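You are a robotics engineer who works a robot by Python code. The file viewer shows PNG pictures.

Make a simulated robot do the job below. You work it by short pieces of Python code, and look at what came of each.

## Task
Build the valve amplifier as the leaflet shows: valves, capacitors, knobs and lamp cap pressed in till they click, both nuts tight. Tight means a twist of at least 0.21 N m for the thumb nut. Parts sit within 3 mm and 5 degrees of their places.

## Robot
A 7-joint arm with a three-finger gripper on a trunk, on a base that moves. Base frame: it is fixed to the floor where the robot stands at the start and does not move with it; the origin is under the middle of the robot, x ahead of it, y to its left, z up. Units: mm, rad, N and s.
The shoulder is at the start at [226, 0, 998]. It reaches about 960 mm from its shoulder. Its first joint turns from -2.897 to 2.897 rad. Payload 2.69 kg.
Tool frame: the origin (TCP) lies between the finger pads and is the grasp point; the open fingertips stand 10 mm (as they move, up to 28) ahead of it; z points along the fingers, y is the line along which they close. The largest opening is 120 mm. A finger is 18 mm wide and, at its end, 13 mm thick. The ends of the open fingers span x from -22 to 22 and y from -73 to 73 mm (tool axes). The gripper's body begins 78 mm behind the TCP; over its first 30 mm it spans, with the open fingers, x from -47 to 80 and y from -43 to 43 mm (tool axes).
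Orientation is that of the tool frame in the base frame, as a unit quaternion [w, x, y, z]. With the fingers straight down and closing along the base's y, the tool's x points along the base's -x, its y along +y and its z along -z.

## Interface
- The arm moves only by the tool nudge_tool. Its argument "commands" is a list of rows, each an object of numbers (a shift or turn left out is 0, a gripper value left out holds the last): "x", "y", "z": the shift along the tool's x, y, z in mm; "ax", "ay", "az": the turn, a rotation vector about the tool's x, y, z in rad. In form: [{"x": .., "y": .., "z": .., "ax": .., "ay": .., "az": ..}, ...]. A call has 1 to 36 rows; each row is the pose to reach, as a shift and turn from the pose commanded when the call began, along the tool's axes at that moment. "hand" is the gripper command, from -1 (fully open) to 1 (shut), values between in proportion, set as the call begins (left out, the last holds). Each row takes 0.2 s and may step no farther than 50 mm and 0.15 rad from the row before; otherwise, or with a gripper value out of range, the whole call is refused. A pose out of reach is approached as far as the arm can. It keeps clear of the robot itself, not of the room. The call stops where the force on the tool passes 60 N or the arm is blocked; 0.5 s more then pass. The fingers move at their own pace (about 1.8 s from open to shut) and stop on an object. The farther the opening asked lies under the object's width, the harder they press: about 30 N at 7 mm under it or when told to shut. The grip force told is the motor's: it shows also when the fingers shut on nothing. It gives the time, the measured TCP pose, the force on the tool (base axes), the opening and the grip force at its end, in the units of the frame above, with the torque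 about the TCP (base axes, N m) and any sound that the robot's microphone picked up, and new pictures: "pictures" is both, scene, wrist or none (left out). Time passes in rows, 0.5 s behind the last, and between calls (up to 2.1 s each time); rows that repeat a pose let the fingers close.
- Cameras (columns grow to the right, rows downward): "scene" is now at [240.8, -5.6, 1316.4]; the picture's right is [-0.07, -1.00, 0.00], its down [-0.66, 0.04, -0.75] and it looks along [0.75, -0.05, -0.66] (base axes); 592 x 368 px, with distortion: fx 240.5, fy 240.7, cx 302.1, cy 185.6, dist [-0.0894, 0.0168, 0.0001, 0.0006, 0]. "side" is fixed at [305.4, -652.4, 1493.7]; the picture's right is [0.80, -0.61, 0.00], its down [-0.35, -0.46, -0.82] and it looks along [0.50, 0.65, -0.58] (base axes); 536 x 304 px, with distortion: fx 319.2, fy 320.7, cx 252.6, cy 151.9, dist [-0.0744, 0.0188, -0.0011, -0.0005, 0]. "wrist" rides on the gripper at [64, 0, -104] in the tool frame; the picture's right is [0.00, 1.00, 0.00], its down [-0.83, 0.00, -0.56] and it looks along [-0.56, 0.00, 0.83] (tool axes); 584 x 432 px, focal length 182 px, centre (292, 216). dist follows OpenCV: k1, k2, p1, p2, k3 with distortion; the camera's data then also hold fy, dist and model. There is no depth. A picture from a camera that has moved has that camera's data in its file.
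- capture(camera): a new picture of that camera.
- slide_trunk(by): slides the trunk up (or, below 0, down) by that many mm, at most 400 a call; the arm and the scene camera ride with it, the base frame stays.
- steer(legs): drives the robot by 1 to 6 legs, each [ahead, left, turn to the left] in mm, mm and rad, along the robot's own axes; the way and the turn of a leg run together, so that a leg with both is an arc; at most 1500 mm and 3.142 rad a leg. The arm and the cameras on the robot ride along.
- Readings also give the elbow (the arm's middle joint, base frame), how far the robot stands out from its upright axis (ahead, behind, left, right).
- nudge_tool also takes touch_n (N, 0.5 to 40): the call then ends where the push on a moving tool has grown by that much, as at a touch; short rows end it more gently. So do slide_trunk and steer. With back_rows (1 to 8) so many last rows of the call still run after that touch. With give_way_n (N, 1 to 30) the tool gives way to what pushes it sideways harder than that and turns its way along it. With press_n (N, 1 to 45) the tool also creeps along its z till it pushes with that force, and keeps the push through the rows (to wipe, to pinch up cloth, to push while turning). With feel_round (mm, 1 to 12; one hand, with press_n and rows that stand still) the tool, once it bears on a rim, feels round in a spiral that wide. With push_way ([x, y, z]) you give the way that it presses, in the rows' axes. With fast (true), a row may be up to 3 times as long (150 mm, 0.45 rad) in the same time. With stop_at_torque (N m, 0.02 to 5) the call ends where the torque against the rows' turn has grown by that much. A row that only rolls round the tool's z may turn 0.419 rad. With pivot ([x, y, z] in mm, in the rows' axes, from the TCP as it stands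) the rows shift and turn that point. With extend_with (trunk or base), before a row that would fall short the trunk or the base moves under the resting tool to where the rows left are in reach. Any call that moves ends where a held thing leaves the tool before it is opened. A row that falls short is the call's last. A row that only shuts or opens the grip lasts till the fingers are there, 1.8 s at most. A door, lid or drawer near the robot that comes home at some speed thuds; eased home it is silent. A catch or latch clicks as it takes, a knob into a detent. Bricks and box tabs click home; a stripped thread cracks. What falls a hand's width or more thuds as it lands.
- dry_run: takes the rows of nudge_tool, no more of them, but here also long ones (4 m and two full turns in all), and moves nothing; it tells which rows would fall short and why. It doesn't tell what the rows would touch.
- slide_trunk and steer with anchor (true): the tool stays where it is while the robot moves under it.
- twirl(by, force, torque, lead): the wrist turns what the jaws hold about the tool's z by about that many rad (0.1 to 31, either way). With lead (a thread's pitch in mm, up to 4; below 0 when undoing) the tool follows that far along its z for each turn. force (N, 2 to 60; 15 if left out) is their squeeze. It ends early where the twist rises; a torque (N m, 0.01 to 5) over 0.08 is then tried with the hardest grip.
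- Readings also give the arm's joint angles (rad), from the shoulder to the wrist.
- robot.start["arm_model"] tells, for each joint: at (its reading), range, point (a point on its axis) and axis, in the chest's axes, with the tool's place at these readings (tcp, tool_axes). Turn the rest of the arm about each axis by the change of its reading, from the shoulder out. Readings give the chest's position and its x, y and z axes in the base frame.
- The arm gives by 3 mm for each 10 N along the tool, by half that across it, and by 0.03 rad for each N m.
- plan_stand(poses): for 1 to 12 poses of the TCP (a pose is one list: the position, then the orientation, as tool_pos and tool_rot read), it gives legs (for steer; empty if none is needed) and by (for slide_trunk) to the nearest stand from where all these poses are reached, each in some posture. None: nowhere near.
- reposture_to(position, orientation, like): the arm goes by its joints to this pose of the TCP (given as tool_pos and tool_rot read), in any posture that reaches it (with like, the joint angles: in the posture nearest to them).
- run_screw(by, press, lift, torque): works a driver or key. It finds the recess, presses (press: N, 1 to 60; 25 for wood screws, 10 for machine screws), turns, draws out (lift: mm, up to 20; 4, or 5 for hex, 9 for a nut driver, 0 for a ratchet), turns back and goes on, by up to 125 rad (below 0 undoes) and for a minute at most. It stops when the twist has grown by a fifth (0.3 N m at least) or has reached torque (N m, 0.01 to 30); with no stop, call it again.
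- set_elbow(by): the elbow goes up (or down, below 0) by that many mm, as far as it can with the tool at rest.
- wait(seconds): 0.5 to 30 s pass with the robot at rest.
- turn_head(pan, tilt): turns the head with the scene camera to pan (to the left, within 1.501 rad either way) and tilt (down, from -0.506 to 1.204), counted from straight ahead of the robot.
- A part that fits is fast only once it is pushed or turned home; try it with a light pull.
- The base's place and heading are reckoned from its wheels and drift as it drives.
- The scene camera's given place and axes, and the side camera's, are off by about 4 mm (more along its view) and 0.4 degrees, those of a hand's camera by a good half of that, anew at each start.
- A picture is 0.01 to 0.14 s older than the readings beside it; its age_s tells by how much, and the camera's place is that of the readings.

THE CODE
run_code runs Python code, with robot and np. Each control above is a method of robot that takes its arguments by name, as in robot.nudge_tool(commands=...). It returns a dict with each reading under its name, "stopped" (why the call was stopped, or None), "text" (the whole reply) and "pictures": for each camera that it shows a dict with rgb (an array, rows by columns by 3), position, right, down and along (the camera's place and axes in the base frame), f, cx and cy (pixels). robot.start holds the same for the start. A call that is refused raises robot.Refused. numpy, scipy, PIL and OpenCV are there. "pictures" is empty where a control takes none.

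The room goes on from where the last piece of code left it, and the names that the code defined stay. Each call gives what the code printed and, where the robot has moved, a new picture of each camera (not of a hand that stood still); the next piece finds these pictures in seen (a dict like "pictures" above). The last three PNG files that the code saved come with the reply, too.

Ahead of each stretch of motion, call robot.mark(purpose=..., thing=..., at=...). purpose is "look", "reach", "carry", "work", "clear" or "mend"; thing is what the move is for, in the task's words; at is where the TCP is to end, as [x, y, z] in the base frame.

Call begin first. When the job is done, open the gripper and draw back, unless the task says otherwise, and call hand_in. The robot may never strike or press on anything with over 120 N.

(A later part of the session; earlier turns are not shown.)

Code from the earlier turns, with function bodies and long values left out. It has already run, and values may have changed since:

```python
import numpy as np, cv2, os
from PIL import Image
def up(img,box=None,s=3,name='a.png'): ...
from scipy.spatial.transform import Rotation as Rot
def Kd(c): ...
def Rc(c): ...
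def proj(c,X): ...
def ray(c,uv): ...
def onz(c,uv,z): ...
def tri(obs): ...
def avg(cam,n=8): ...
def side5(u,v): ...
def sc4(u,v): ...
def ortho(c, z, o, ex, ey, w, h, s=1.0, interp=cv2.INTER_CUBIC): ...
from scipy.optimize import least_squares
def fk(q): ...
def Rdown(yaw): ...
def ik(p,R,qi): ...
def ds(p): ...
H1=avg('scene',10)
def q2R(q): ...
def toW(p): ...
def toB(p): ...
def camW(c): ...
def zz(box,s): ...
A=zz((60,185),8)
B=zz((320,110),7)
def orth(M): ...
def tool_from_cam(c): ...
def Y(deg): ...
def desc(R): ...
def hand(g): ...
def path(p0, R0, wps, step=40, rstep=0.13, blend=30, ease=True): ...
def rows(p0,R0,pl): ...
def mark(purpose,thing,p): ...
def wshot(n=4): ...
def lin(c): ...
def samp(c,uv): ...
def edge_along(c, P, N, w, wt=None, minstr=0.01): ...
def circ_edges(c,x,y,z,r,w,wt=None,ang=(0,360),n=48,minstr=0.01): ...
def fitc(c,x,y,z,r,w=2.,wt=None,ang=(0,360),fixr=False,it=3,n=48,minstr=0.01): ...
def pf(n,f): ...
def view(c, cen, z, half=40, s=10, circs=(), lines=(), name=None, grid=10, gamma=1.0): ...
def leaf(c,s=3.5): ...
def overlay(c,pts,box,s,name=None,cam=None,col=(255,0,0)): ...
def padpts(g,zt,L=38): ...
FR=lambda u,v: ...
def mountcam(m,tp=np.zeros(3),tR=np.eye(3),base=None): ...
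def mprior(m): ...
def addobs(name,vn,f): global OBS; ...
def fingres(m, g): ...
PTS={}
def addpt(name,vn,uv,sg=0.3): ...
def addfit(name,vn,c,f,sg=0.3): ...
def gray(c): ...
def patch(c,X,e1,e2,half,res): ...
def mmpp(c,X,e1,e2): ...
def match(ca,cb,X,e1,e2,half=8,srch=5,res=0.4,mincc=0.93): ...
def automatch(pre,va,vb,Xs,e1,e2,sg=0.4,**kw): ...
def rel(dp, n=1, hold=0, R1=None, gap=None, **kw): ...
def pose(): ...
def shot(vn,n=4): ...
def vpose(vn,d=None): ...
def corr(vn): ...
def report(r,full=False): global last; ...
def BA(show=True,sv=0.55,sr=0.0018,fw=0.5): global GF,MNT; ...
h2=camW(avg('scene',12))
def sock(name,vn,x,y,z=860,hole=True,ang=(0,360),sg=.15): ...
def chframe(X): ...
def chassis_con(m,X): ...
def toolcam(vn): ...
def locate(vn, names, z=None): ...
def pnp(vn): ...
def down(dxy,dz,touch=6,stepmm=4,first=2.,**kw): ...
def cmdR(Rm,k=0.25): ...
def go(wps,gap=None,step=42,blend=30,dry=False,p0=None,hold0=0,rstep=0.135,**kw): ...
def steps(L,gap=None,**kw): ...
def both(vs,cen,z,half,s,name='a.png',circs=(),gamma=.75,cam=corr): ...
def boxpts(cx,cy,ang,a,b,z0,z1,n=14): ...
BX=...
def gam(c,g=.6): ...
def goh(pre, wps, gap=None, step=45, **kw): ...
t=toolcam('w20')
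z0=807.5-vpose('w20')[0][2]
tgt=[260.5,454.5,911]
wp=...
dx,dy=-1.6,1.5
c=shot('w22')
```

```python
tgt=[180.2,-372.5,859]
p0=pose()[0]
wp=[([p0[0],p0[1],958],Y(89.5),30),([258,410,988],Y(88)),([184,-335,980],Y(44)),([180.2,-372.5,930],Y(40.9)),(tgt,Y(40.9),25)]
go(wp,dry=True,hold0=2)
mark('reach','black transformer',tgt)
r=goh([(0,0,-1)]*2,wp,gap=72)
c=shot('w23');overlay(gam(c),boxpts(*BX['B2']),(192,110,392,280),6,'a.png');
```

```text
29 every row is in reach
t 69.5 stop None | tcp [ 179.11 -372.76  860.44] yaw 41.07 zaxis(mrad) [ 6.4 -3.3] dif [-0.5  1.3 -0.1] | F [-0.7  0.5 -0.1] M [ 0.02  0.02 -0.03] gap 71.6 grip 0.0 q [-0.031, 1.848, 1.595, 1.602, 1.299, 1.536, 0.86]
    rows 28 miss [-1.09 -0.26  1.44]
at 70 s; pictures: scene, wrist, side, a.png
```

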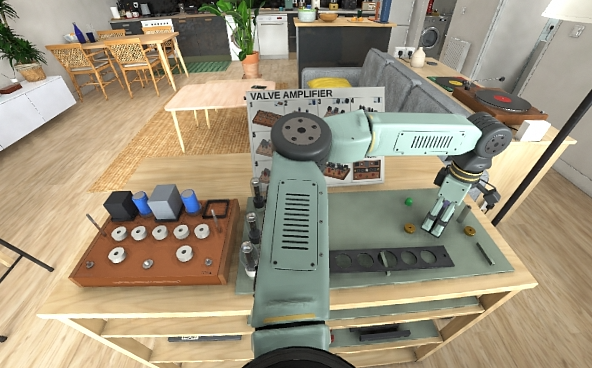

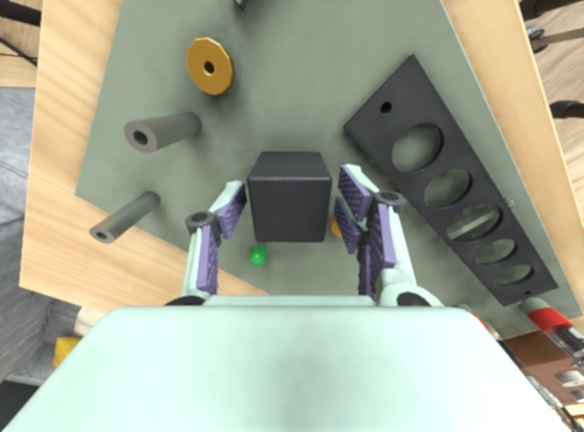

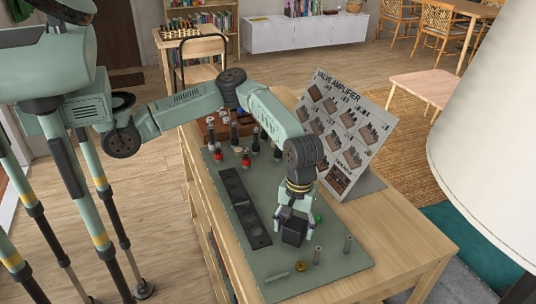

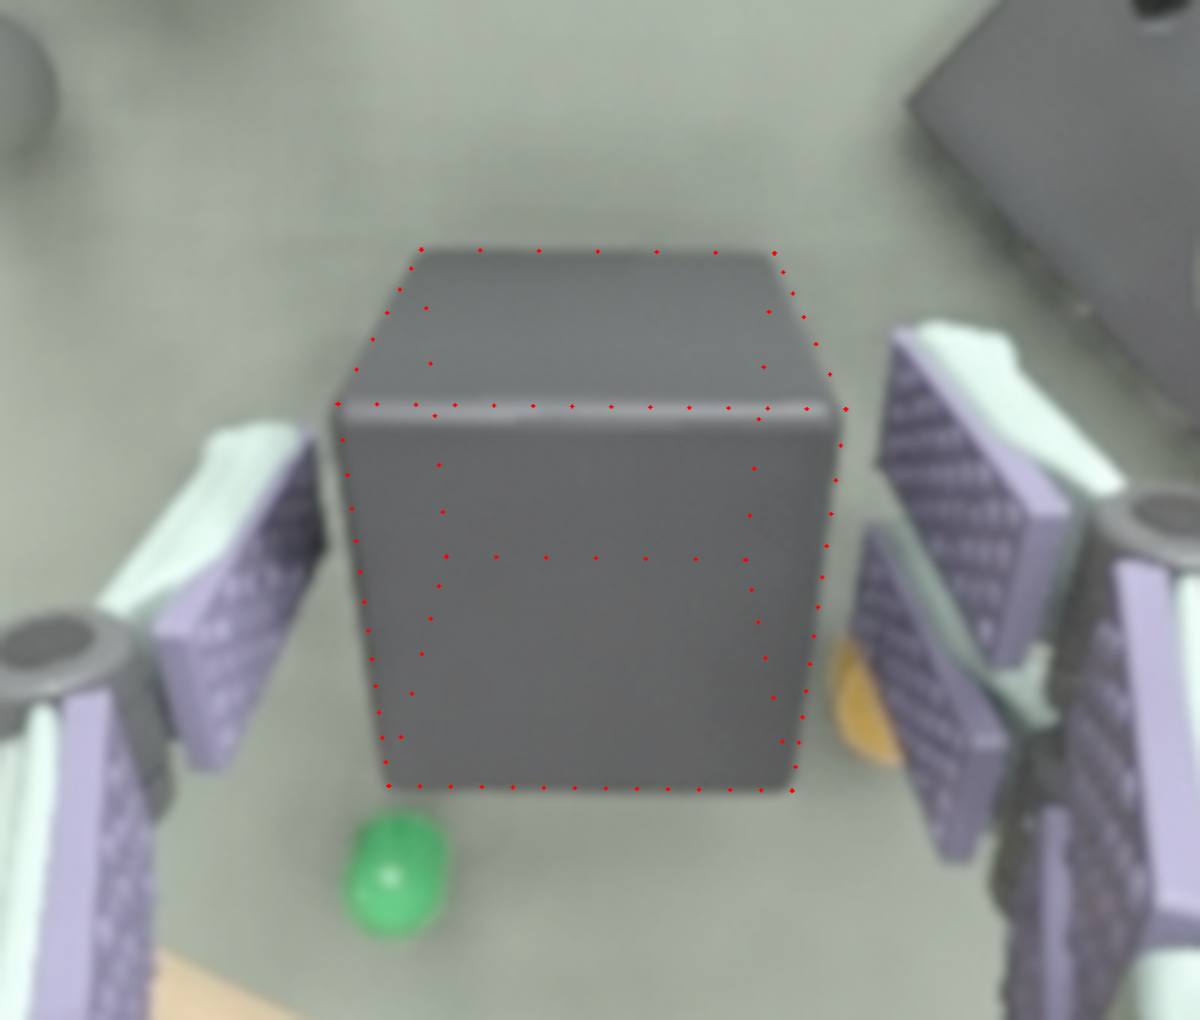

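```python
mark('reach','black transformer',[180.3,-372.8,860])
r=steps([(1.2,0,-.5)]*4,gap=40)
c=shot('w24');z0=807.5-vpose('w24')[0][2];print(z0)
if 49<r['finger_gap']<54 and r['grasp_force']>20:
    tgt=[257.9,207.9,911.5]
    mark('carry','black transformer',tgt)
    wp=[([180.3,-372.8,940],Y(41),32),([188,-320,1002],Y(46)),([254,170,1002],Y(88)),([257.9,207.9,968],Y(89.5)),(tgt,Y(89.5),20)]
    r=go(wp,step=45)
    c=shot('w25');up(c['rgb'],(152,0,552,310),3.5,'a.png')
    locate('w25',['s5','r2']);both(['w25','w13'],(258,195),853.5,40,9,name='b.png',gamma=.6)
    view(toolcam('w25'),(0,-5),z0,40,8,gamma=.6,name='c.png');
```

```text
t 70.4 stop None | tcp [ 180.78 -372.95  860.61] yaw 41.09 zaxis(mrad) [ 7.9 -1.8] dif [-0.8 -1.6 -1.6] | F [ 1.  -1.  -0.7] M [-0.01  0.04  0.02] gap 52.0 grip 25.9 q [-0.031, 1.848, 1.595, 1.6, 1.3, 1.536, 0.862]
    mean force: [0.18, -0.03, -0.26]
    moved [ 1.67 -0.19  0.17]
-53.10737303790461
t 75.2 stop None | tcp [258.79 207.25 909.5 ] yaw 89.37 zaxis(mrad) [-3.9  1.2] dif [-1.  -0.1  0.2] | F [ 0.1 -0.3 -7.5] M [-0.    0.01 -0.02] gap 52.0 grip 29.8 q [-1.286, 1.815, 1.405, 1.716, 1.304, 1.698, 1.117]
    rows 21 miss [ 0.89 -0.65 -2.  ]
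reject s5 (180.58 224.78 859.2) r 5.59 n 15 rms 0.64
w25 ['r2'] tcp [259.21 208.12 909.74] yaw 89.32 zaxis(mrad) [-4.   1.6] dv [0.4 0.9 0.2] res px 0.03
at 75 s; pictures: scene, wrist, side, a.png, b.png, c.png
```

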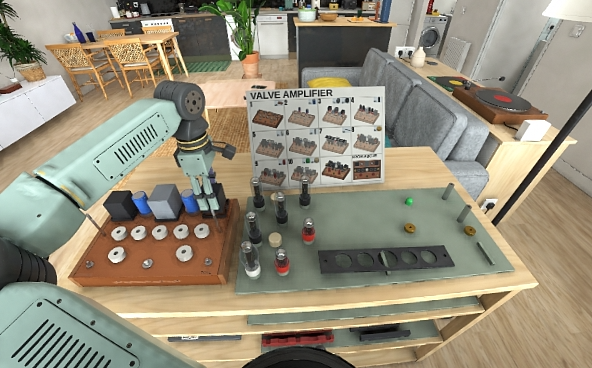

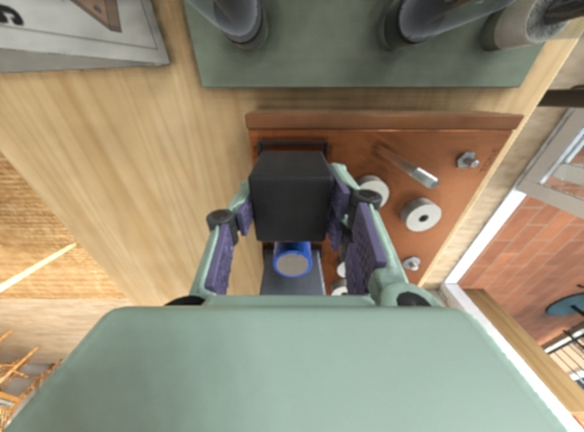

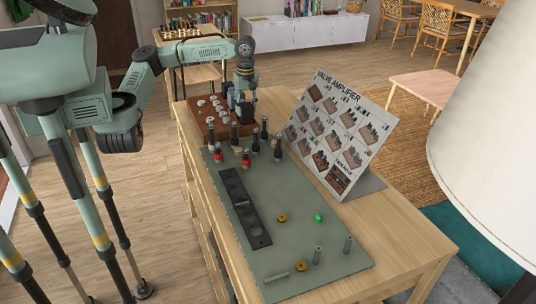

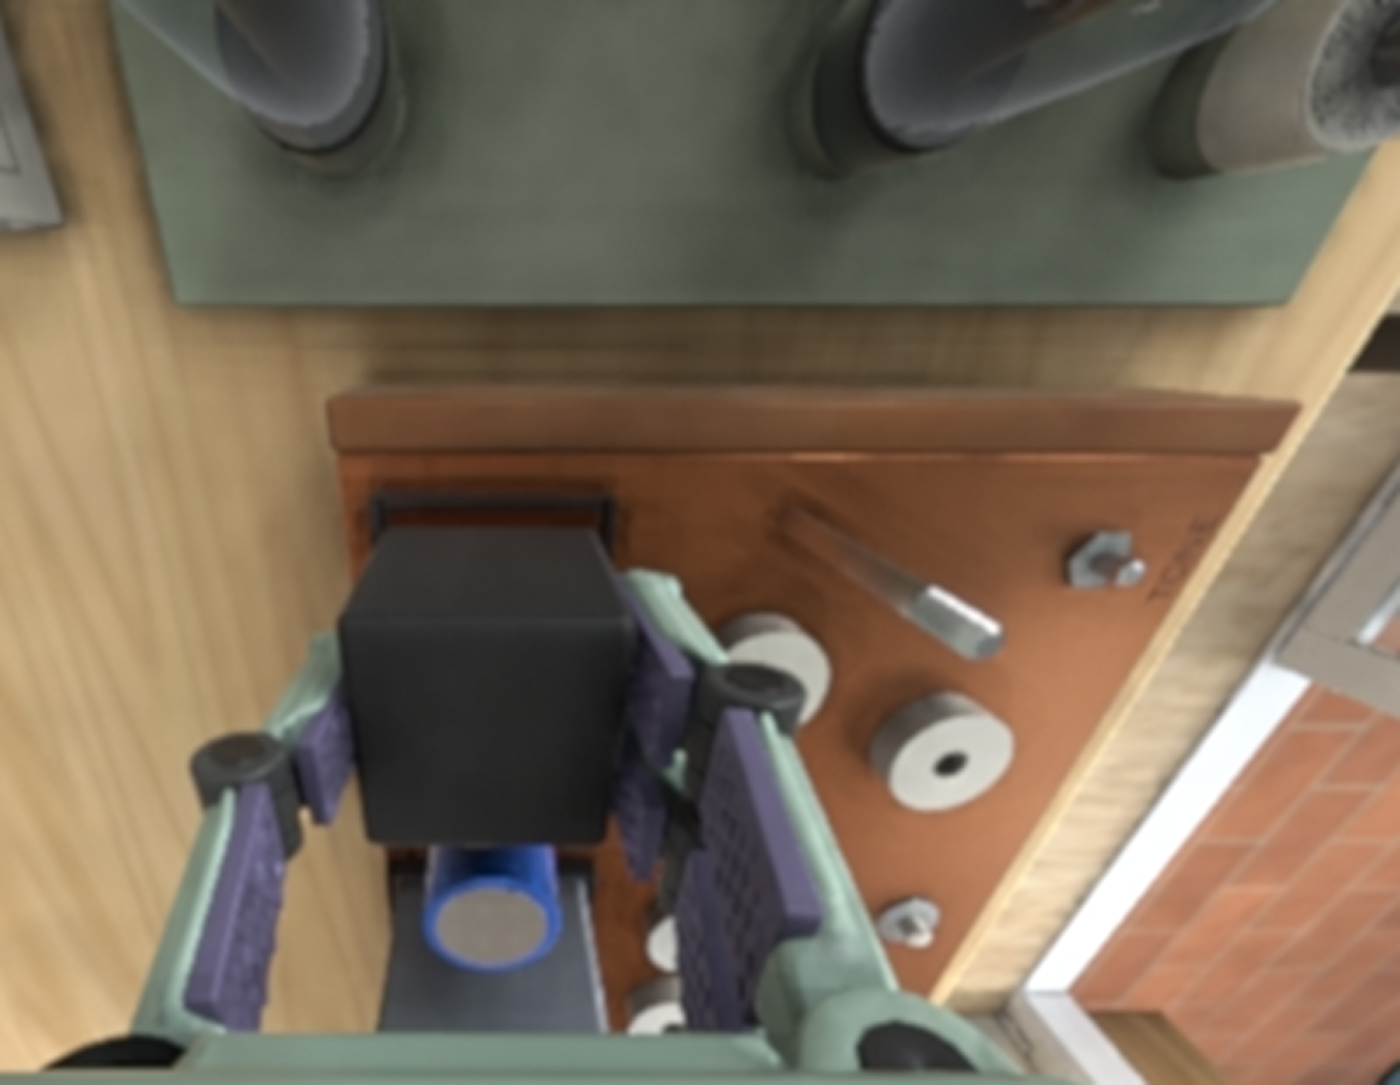

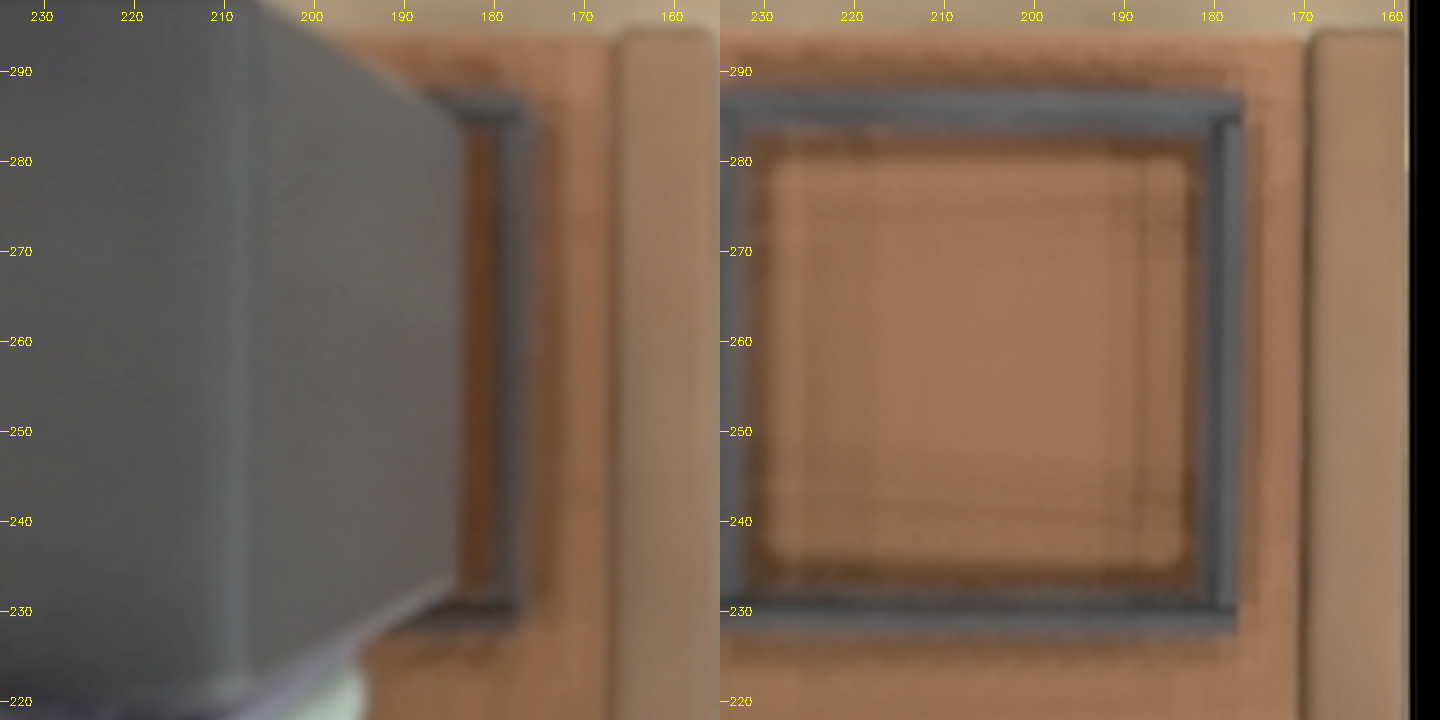

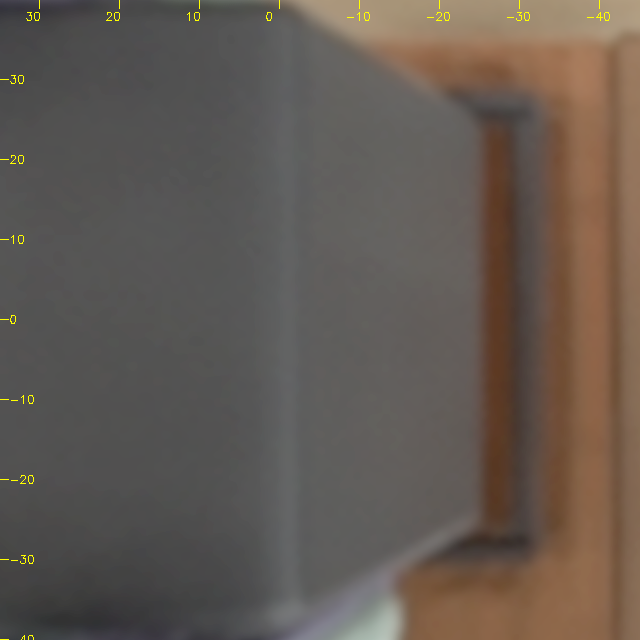

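```python
mark('carry','black transformer',[258.1,207,899])
dx,dy=-1.0,-1.1
r=steps([(dx,dy,-1.5)]+[(dx,dy,-z) for z in(4,7,9,11,13,15,17,19)],touch_n=10)
c=shot('w26');locate('w26',['r2']);both(['w26'],(258,195),853.5,40,6,name='a.png',gamma=.6)
up(gam(corr('w15'),.7)['rgb'],(0,130,280,360),5,'b.png')
up(gam(corr('w25'),.7)['rgb'],(170,0,584,100),3.7,'c.png')
```

```text
t 77.5 stop stopped in row 9: the force on the tool changed by as much as was asked; the commanded pose now lies on the row's line, as far along as the tool got | tcp [256.89 206.96 899.39] yaw 89.37 zaxis(mrad) [-2.6  3.3] dif [-0.8  0.2 -1.6] | F [-0.6 -0.6 -4.6] M [ 0.05 -0.03  0.03] gap 52.0 grip 29.1 q [-1.292, 1.801, 1.419, 1.731, 1.318, 1.682, 1.11]
    stopped in row 9: the force on the tool changed by as much as was asked; the commanded pose now lies on the row's line, as far along as the tool got
    moved [ -1.9   -0.29 -10.12]
w26 ['r2'] tcp [257.86 207.71 899.05] yaw 89.32 zaxis(mrad) [-2.1  3.4] dv [ 1.   0.7 -0.3] res px 0.03
at 78 s; pictures: scene, wrist, side, a.png, b.png, c.png
```

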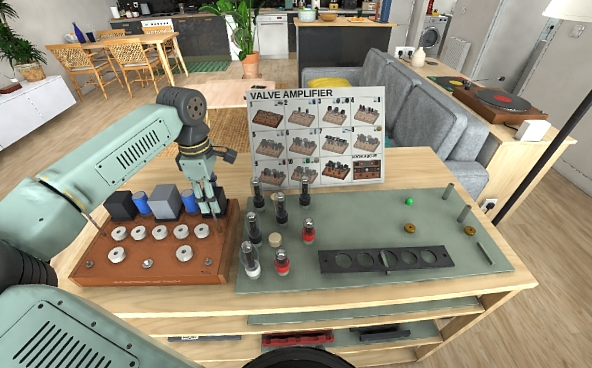

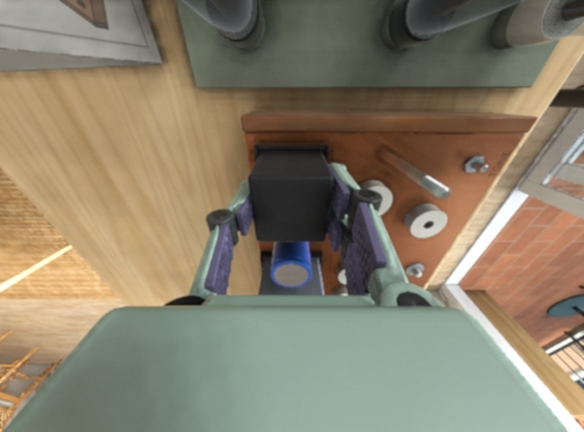

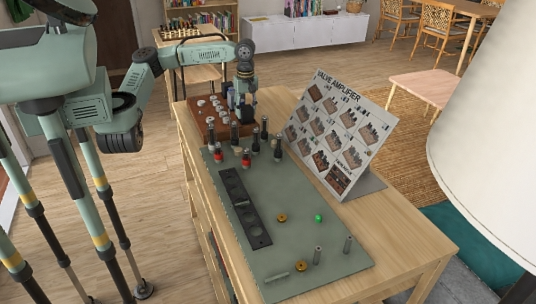

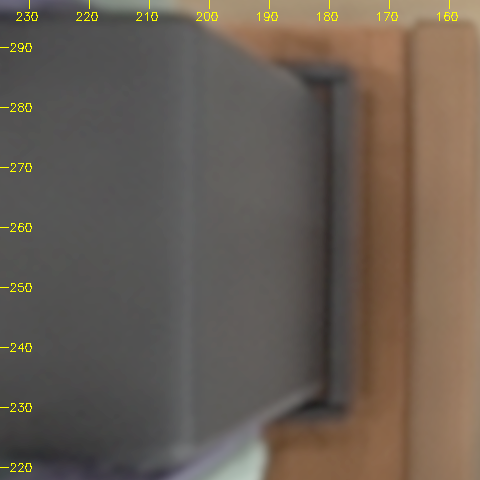

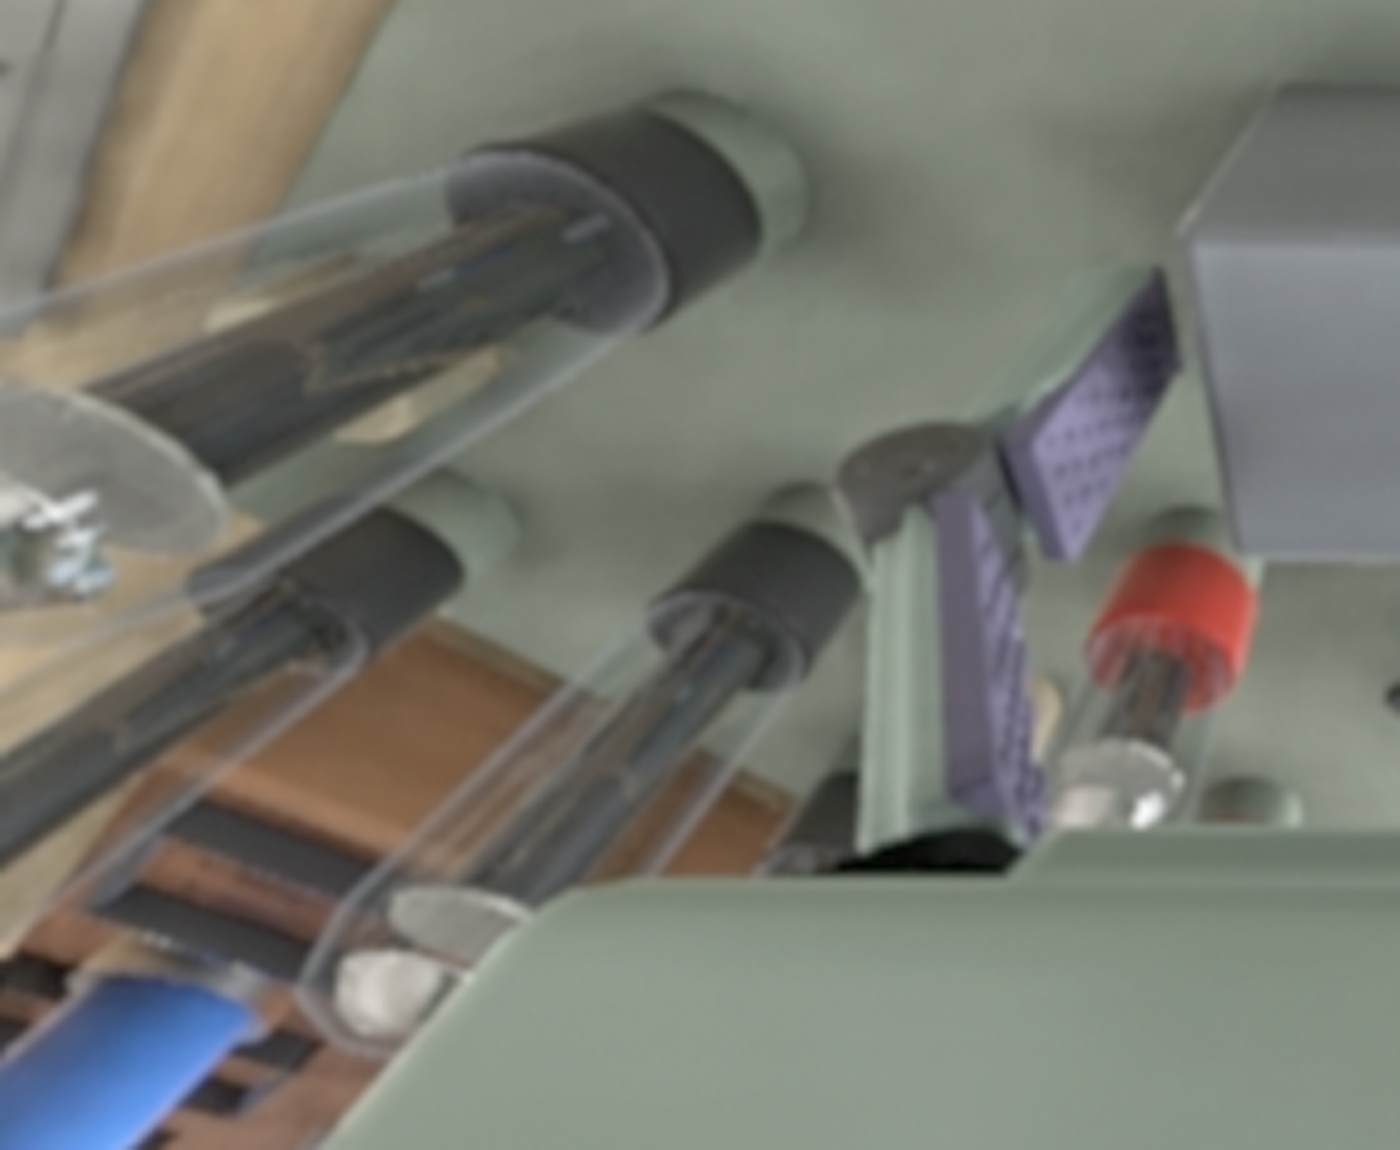

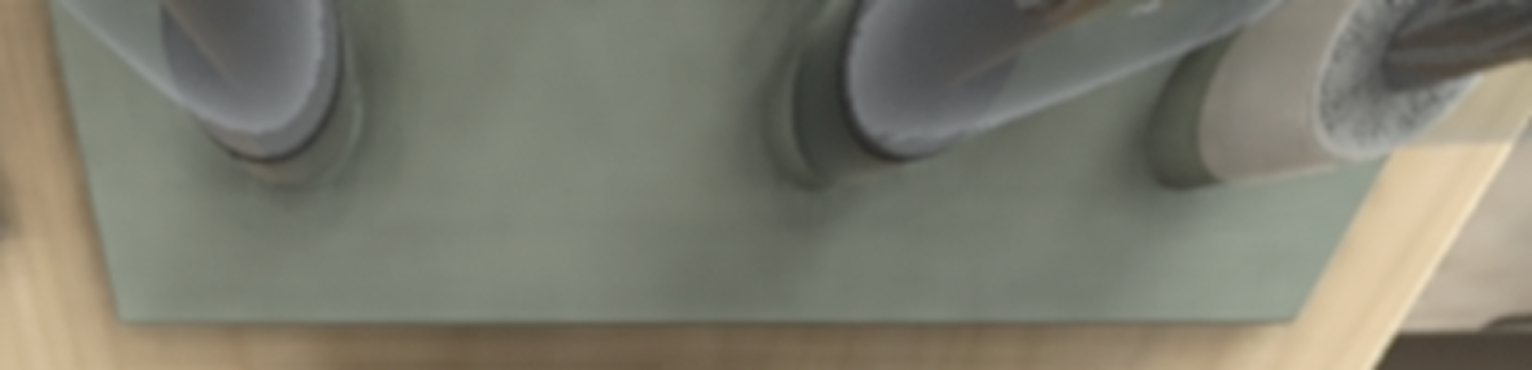

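```python
# calibrate the head camera on points measured with the hand camera
h1c=camW(H1);h2c=dict(h2)
kn=[(PTS['s1'],A(466,371)),(PTS['s2'],A(622,367)),(PTS['s3'],A(791,362)),(PTS['s4'],A(961,357)),(PTS['s5'],A(1127,351)),(PTS['r1'],A(444,543)),(PTS['r2'],A(988,530)),
 ([283.7,-194.8,867.5],B(305,548)),([311,-290.3,867.5],B(512,489)),([197.8,-462.7,865],B(1040,673)),([287.4,-463.3,865],B(921,516))]
def headcam(v,base):
    c=dict(base);Rm=Rc(base)@Rot.from_rotvec(v[3:]).as_matrix().T;c.update(position=base['position']+v[:3],right=Rm[0],down=Rm[1],along=Rm[2]);return c
Xk=np.array([k[0] for k in kn],float);Uk=np.array([k[1] for k in kn])
s=least_squares(lambda v:np.r_[((proj(headcam(v,h1c),Xk)-Uk)/.3).ravel(),v[:3]/5,v[3:]/.008],np.zeros(6),x_scale='jac');HV=s.x;print(HV[:3],HV[3:]*1000,(s.fun[:-6]*.3).round(1))
hc1=headcam(HV,h1c);print(h1c['position'],h2['position'])
hc2=headcam(HV,h2)
ims=[view(c,(195,50),842,(100,135),3.5,gamma=.6,grid=20) for c in(hc2,corr('w15'))]
Image.fromarray(np.hstack(ims)).save('a.png')
ims=[view(c,(195,50),842,(100,135),3.5,gamma=.6,grid=20) for c in(corr('w25'),corr('w2'))]
Image.fromarray(np.hstack(ims)).save('b.png')
```

```text
[ 3.82  2.9  -1.39] [ 1.28 11.85 -9.92] [-0.2  0.2 -0.1  0.1 -0.1 -0.   0.  -0.2 -0.  -0.2  0.3  0.1 -0.  -0.3 -0.1  0.3 -0.1  0.6  0.1 -0.3  0.1 -0.2]
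[-191.35    6.08 1316.5 ] [-190.94    6.83 1316.7 ]
at 78 s; pictures: a.png, b.png
```

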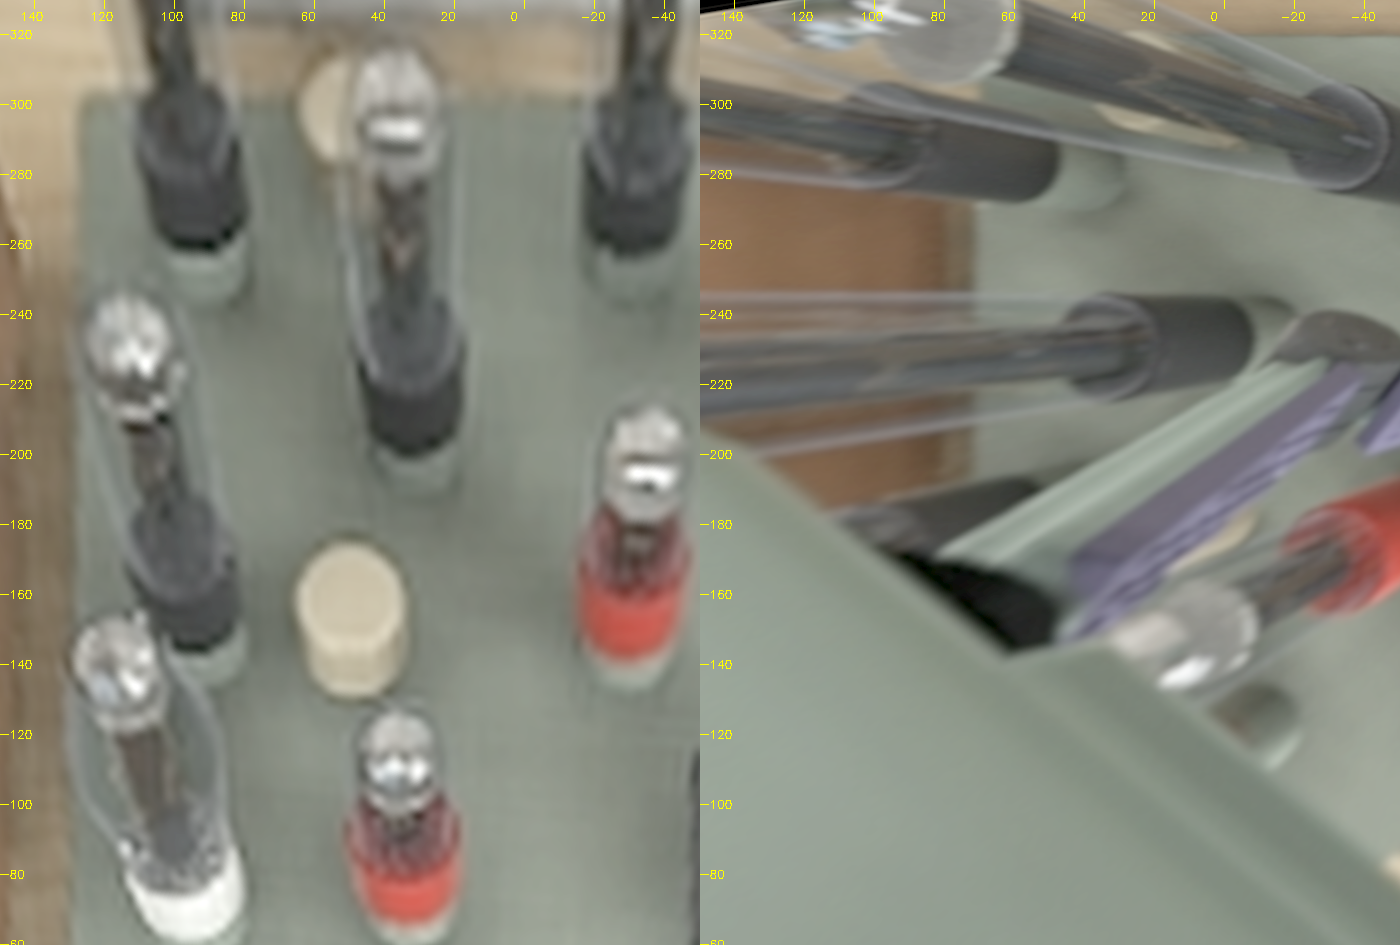

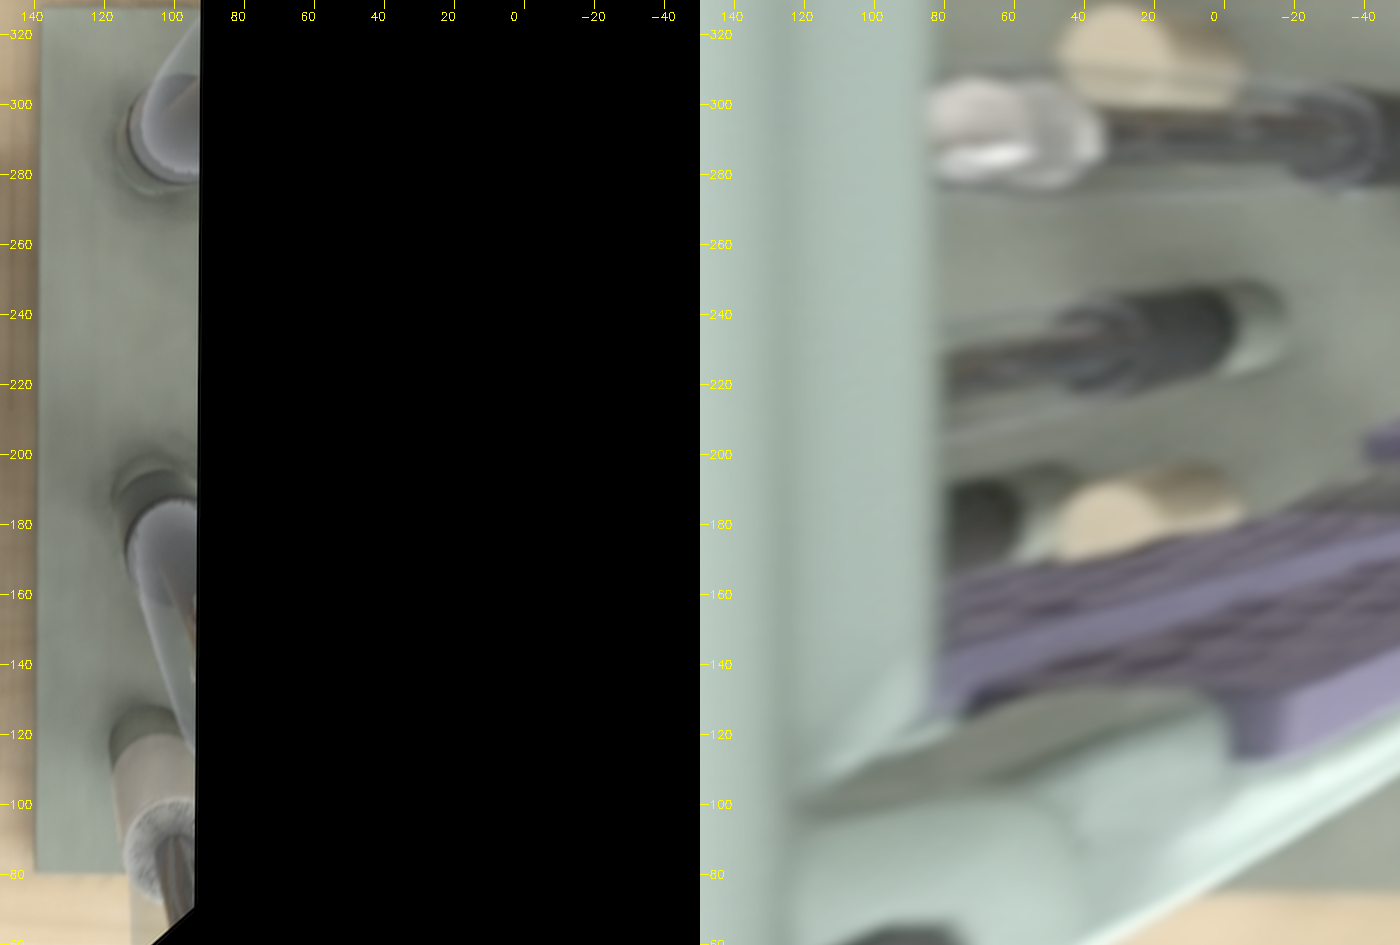

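```python
VV={'a':(290,-33),'b':(231.5,32),'c':(292.5,97.5),'d':(172.5,98.5),'w':(87,99),'r1':(171,-31),'r2':(91.5,34.5)}
p0=pose()[0]
wp=[([p0[0],p0[1],960],Y(89.5),30),([262,175,990],Y(89.7)),([287,-10,990],Y(90)),([290,-33,965],Y(90))]
mark('reach','black valve',[290,-33,965])
r=goh([(0,0,-1)]*2,wp,gap=62)
c=shot('w27');up(gam(c,.8)['rgb'],(152,40,472,300),4.5,'a.png')
both(['w27'],(290,-25),842,40,10,name='b.png',circs=[(290,-33,842,15),(290,-33,820,15),(290,-33,901,12),(290,-33,912,9)])
```

```text
t 80.6 stop None | tcp [293.46 -33.39 964.21] yaw 89.87 zaxis(mrad) [-1.2  2.5] dif [0.6 0.2 0.4] | F [-1.  -0.2  0.1] M [0.01 0.   0.04] gap 61.8 grip 0.1 q [-0.805, 1.967, 1.408, 1.653, 1.159, 1.691, 0.667]
    rows 12 miss [ 3.46 -0.39 -0.79]
at 81 s; pictures: scene, wrist, side, a.png, b.png
```

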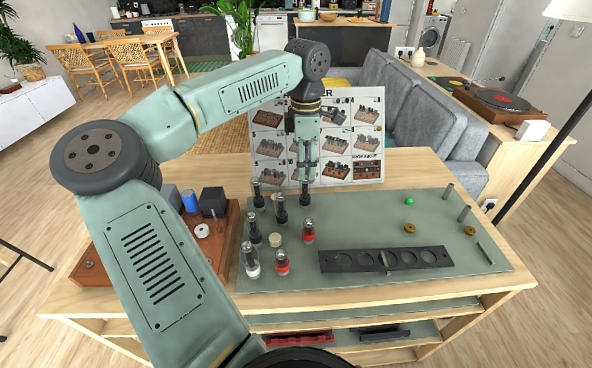

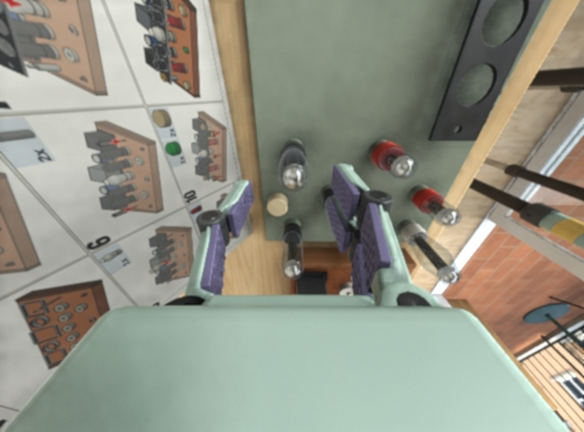

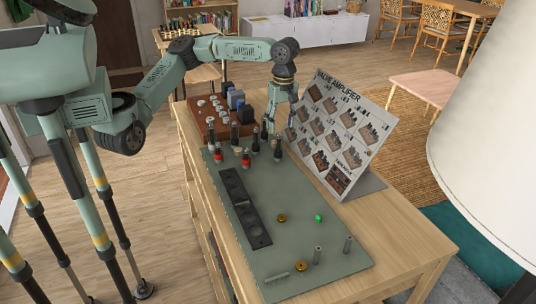

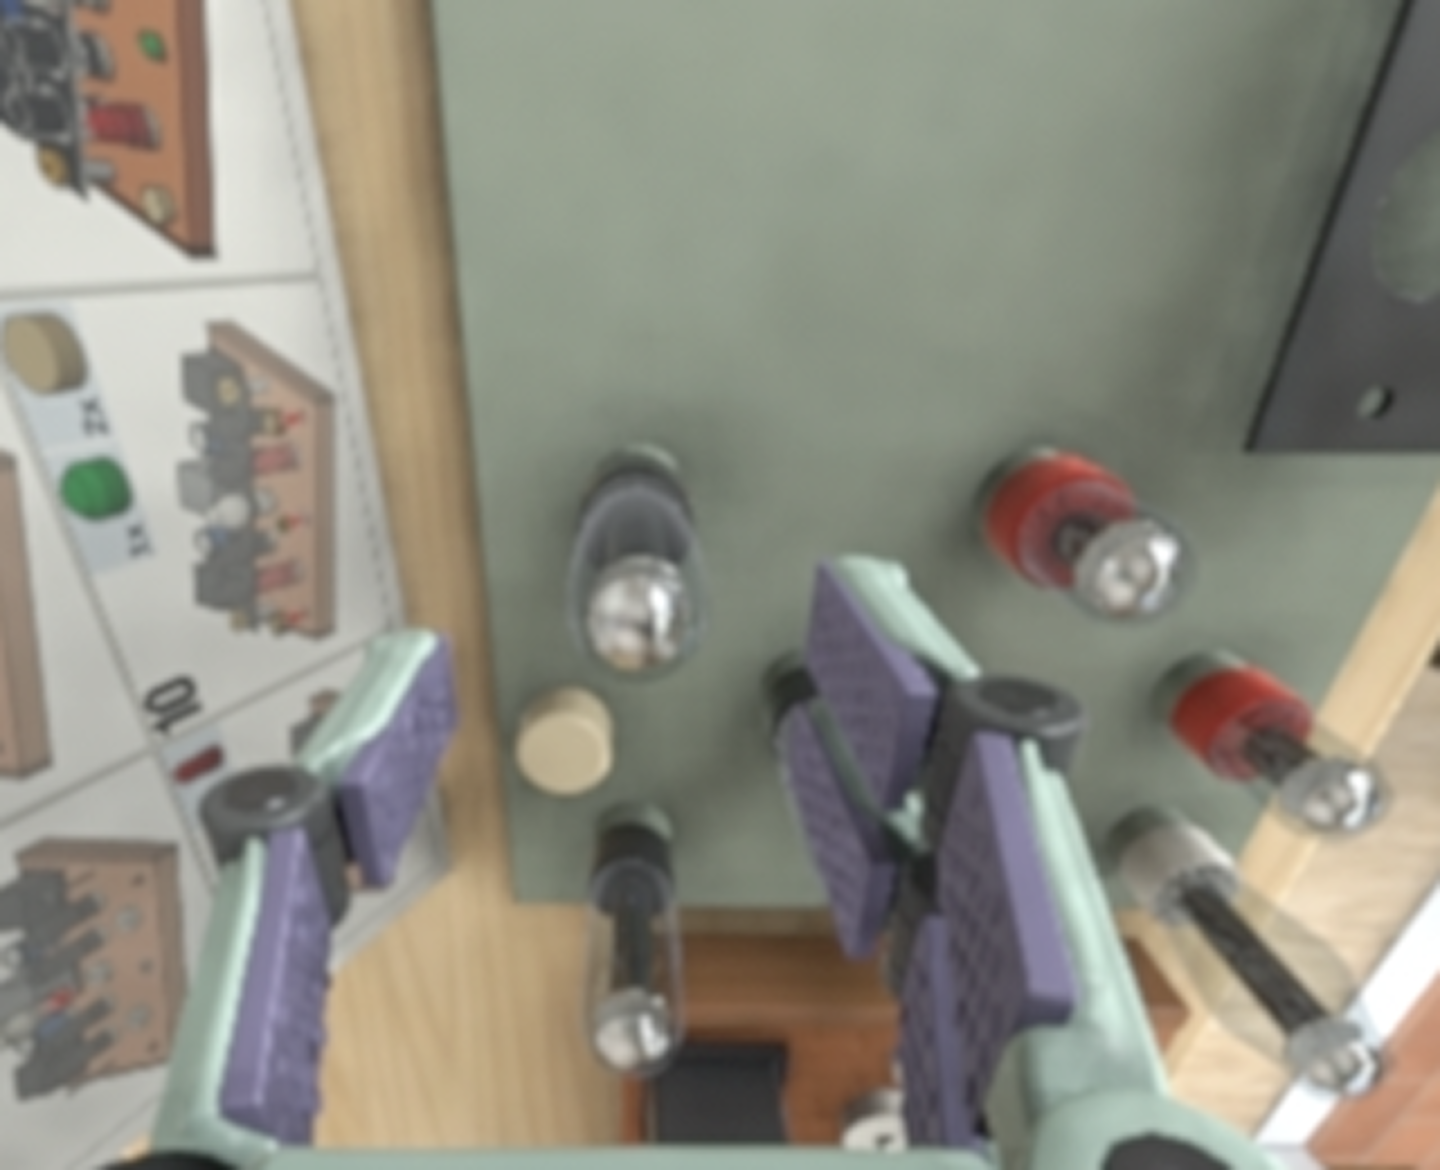

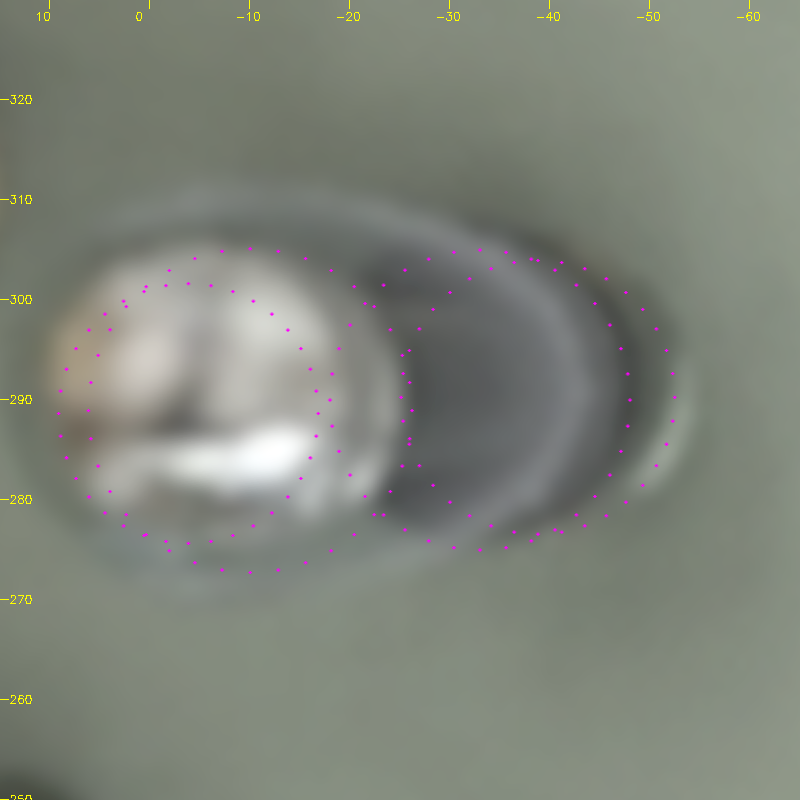

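```python
tgt=[290.6,-31.8,855.5]
mark('reach','black valve',tgt)
r=go([([290.6,-31.8,945],Y(90)),(tgt,Y(90))],gap=48,step=26,blend=18)
c=shot('w28');up(gam(c,.8)['rgb'],(192,120,392,300),6,'a.png')
Image.fromarray(np.hstack([view(c,(290,-36),z,28,12,[(290.6,-31.8,z,15)],gamma=.6) for z in(842,820)])).save('b.png')
Image.fromarray(leaf(corr('w27'))).save('c.png')
```

```text
t 82.2 stop None | tcp [287.64 -31.15 854.19] yaw 89.88 zaxis(mrad) [-0.7  1.5] dif [1.1 1.4 2.2] | F [-0.2 -0.5 -0.2] M [-0.03 -0.01  0.01] gap 47.4 grip 0.0 q [-0.829, 1.838, 1.55, 1.794, 1.306, 1.534, 0.609]
    rows 6 miss [-2.96  0.65 -1.31]
at 82 s; pictures: scene, wrist, side, a.png, b.png, c.png
```

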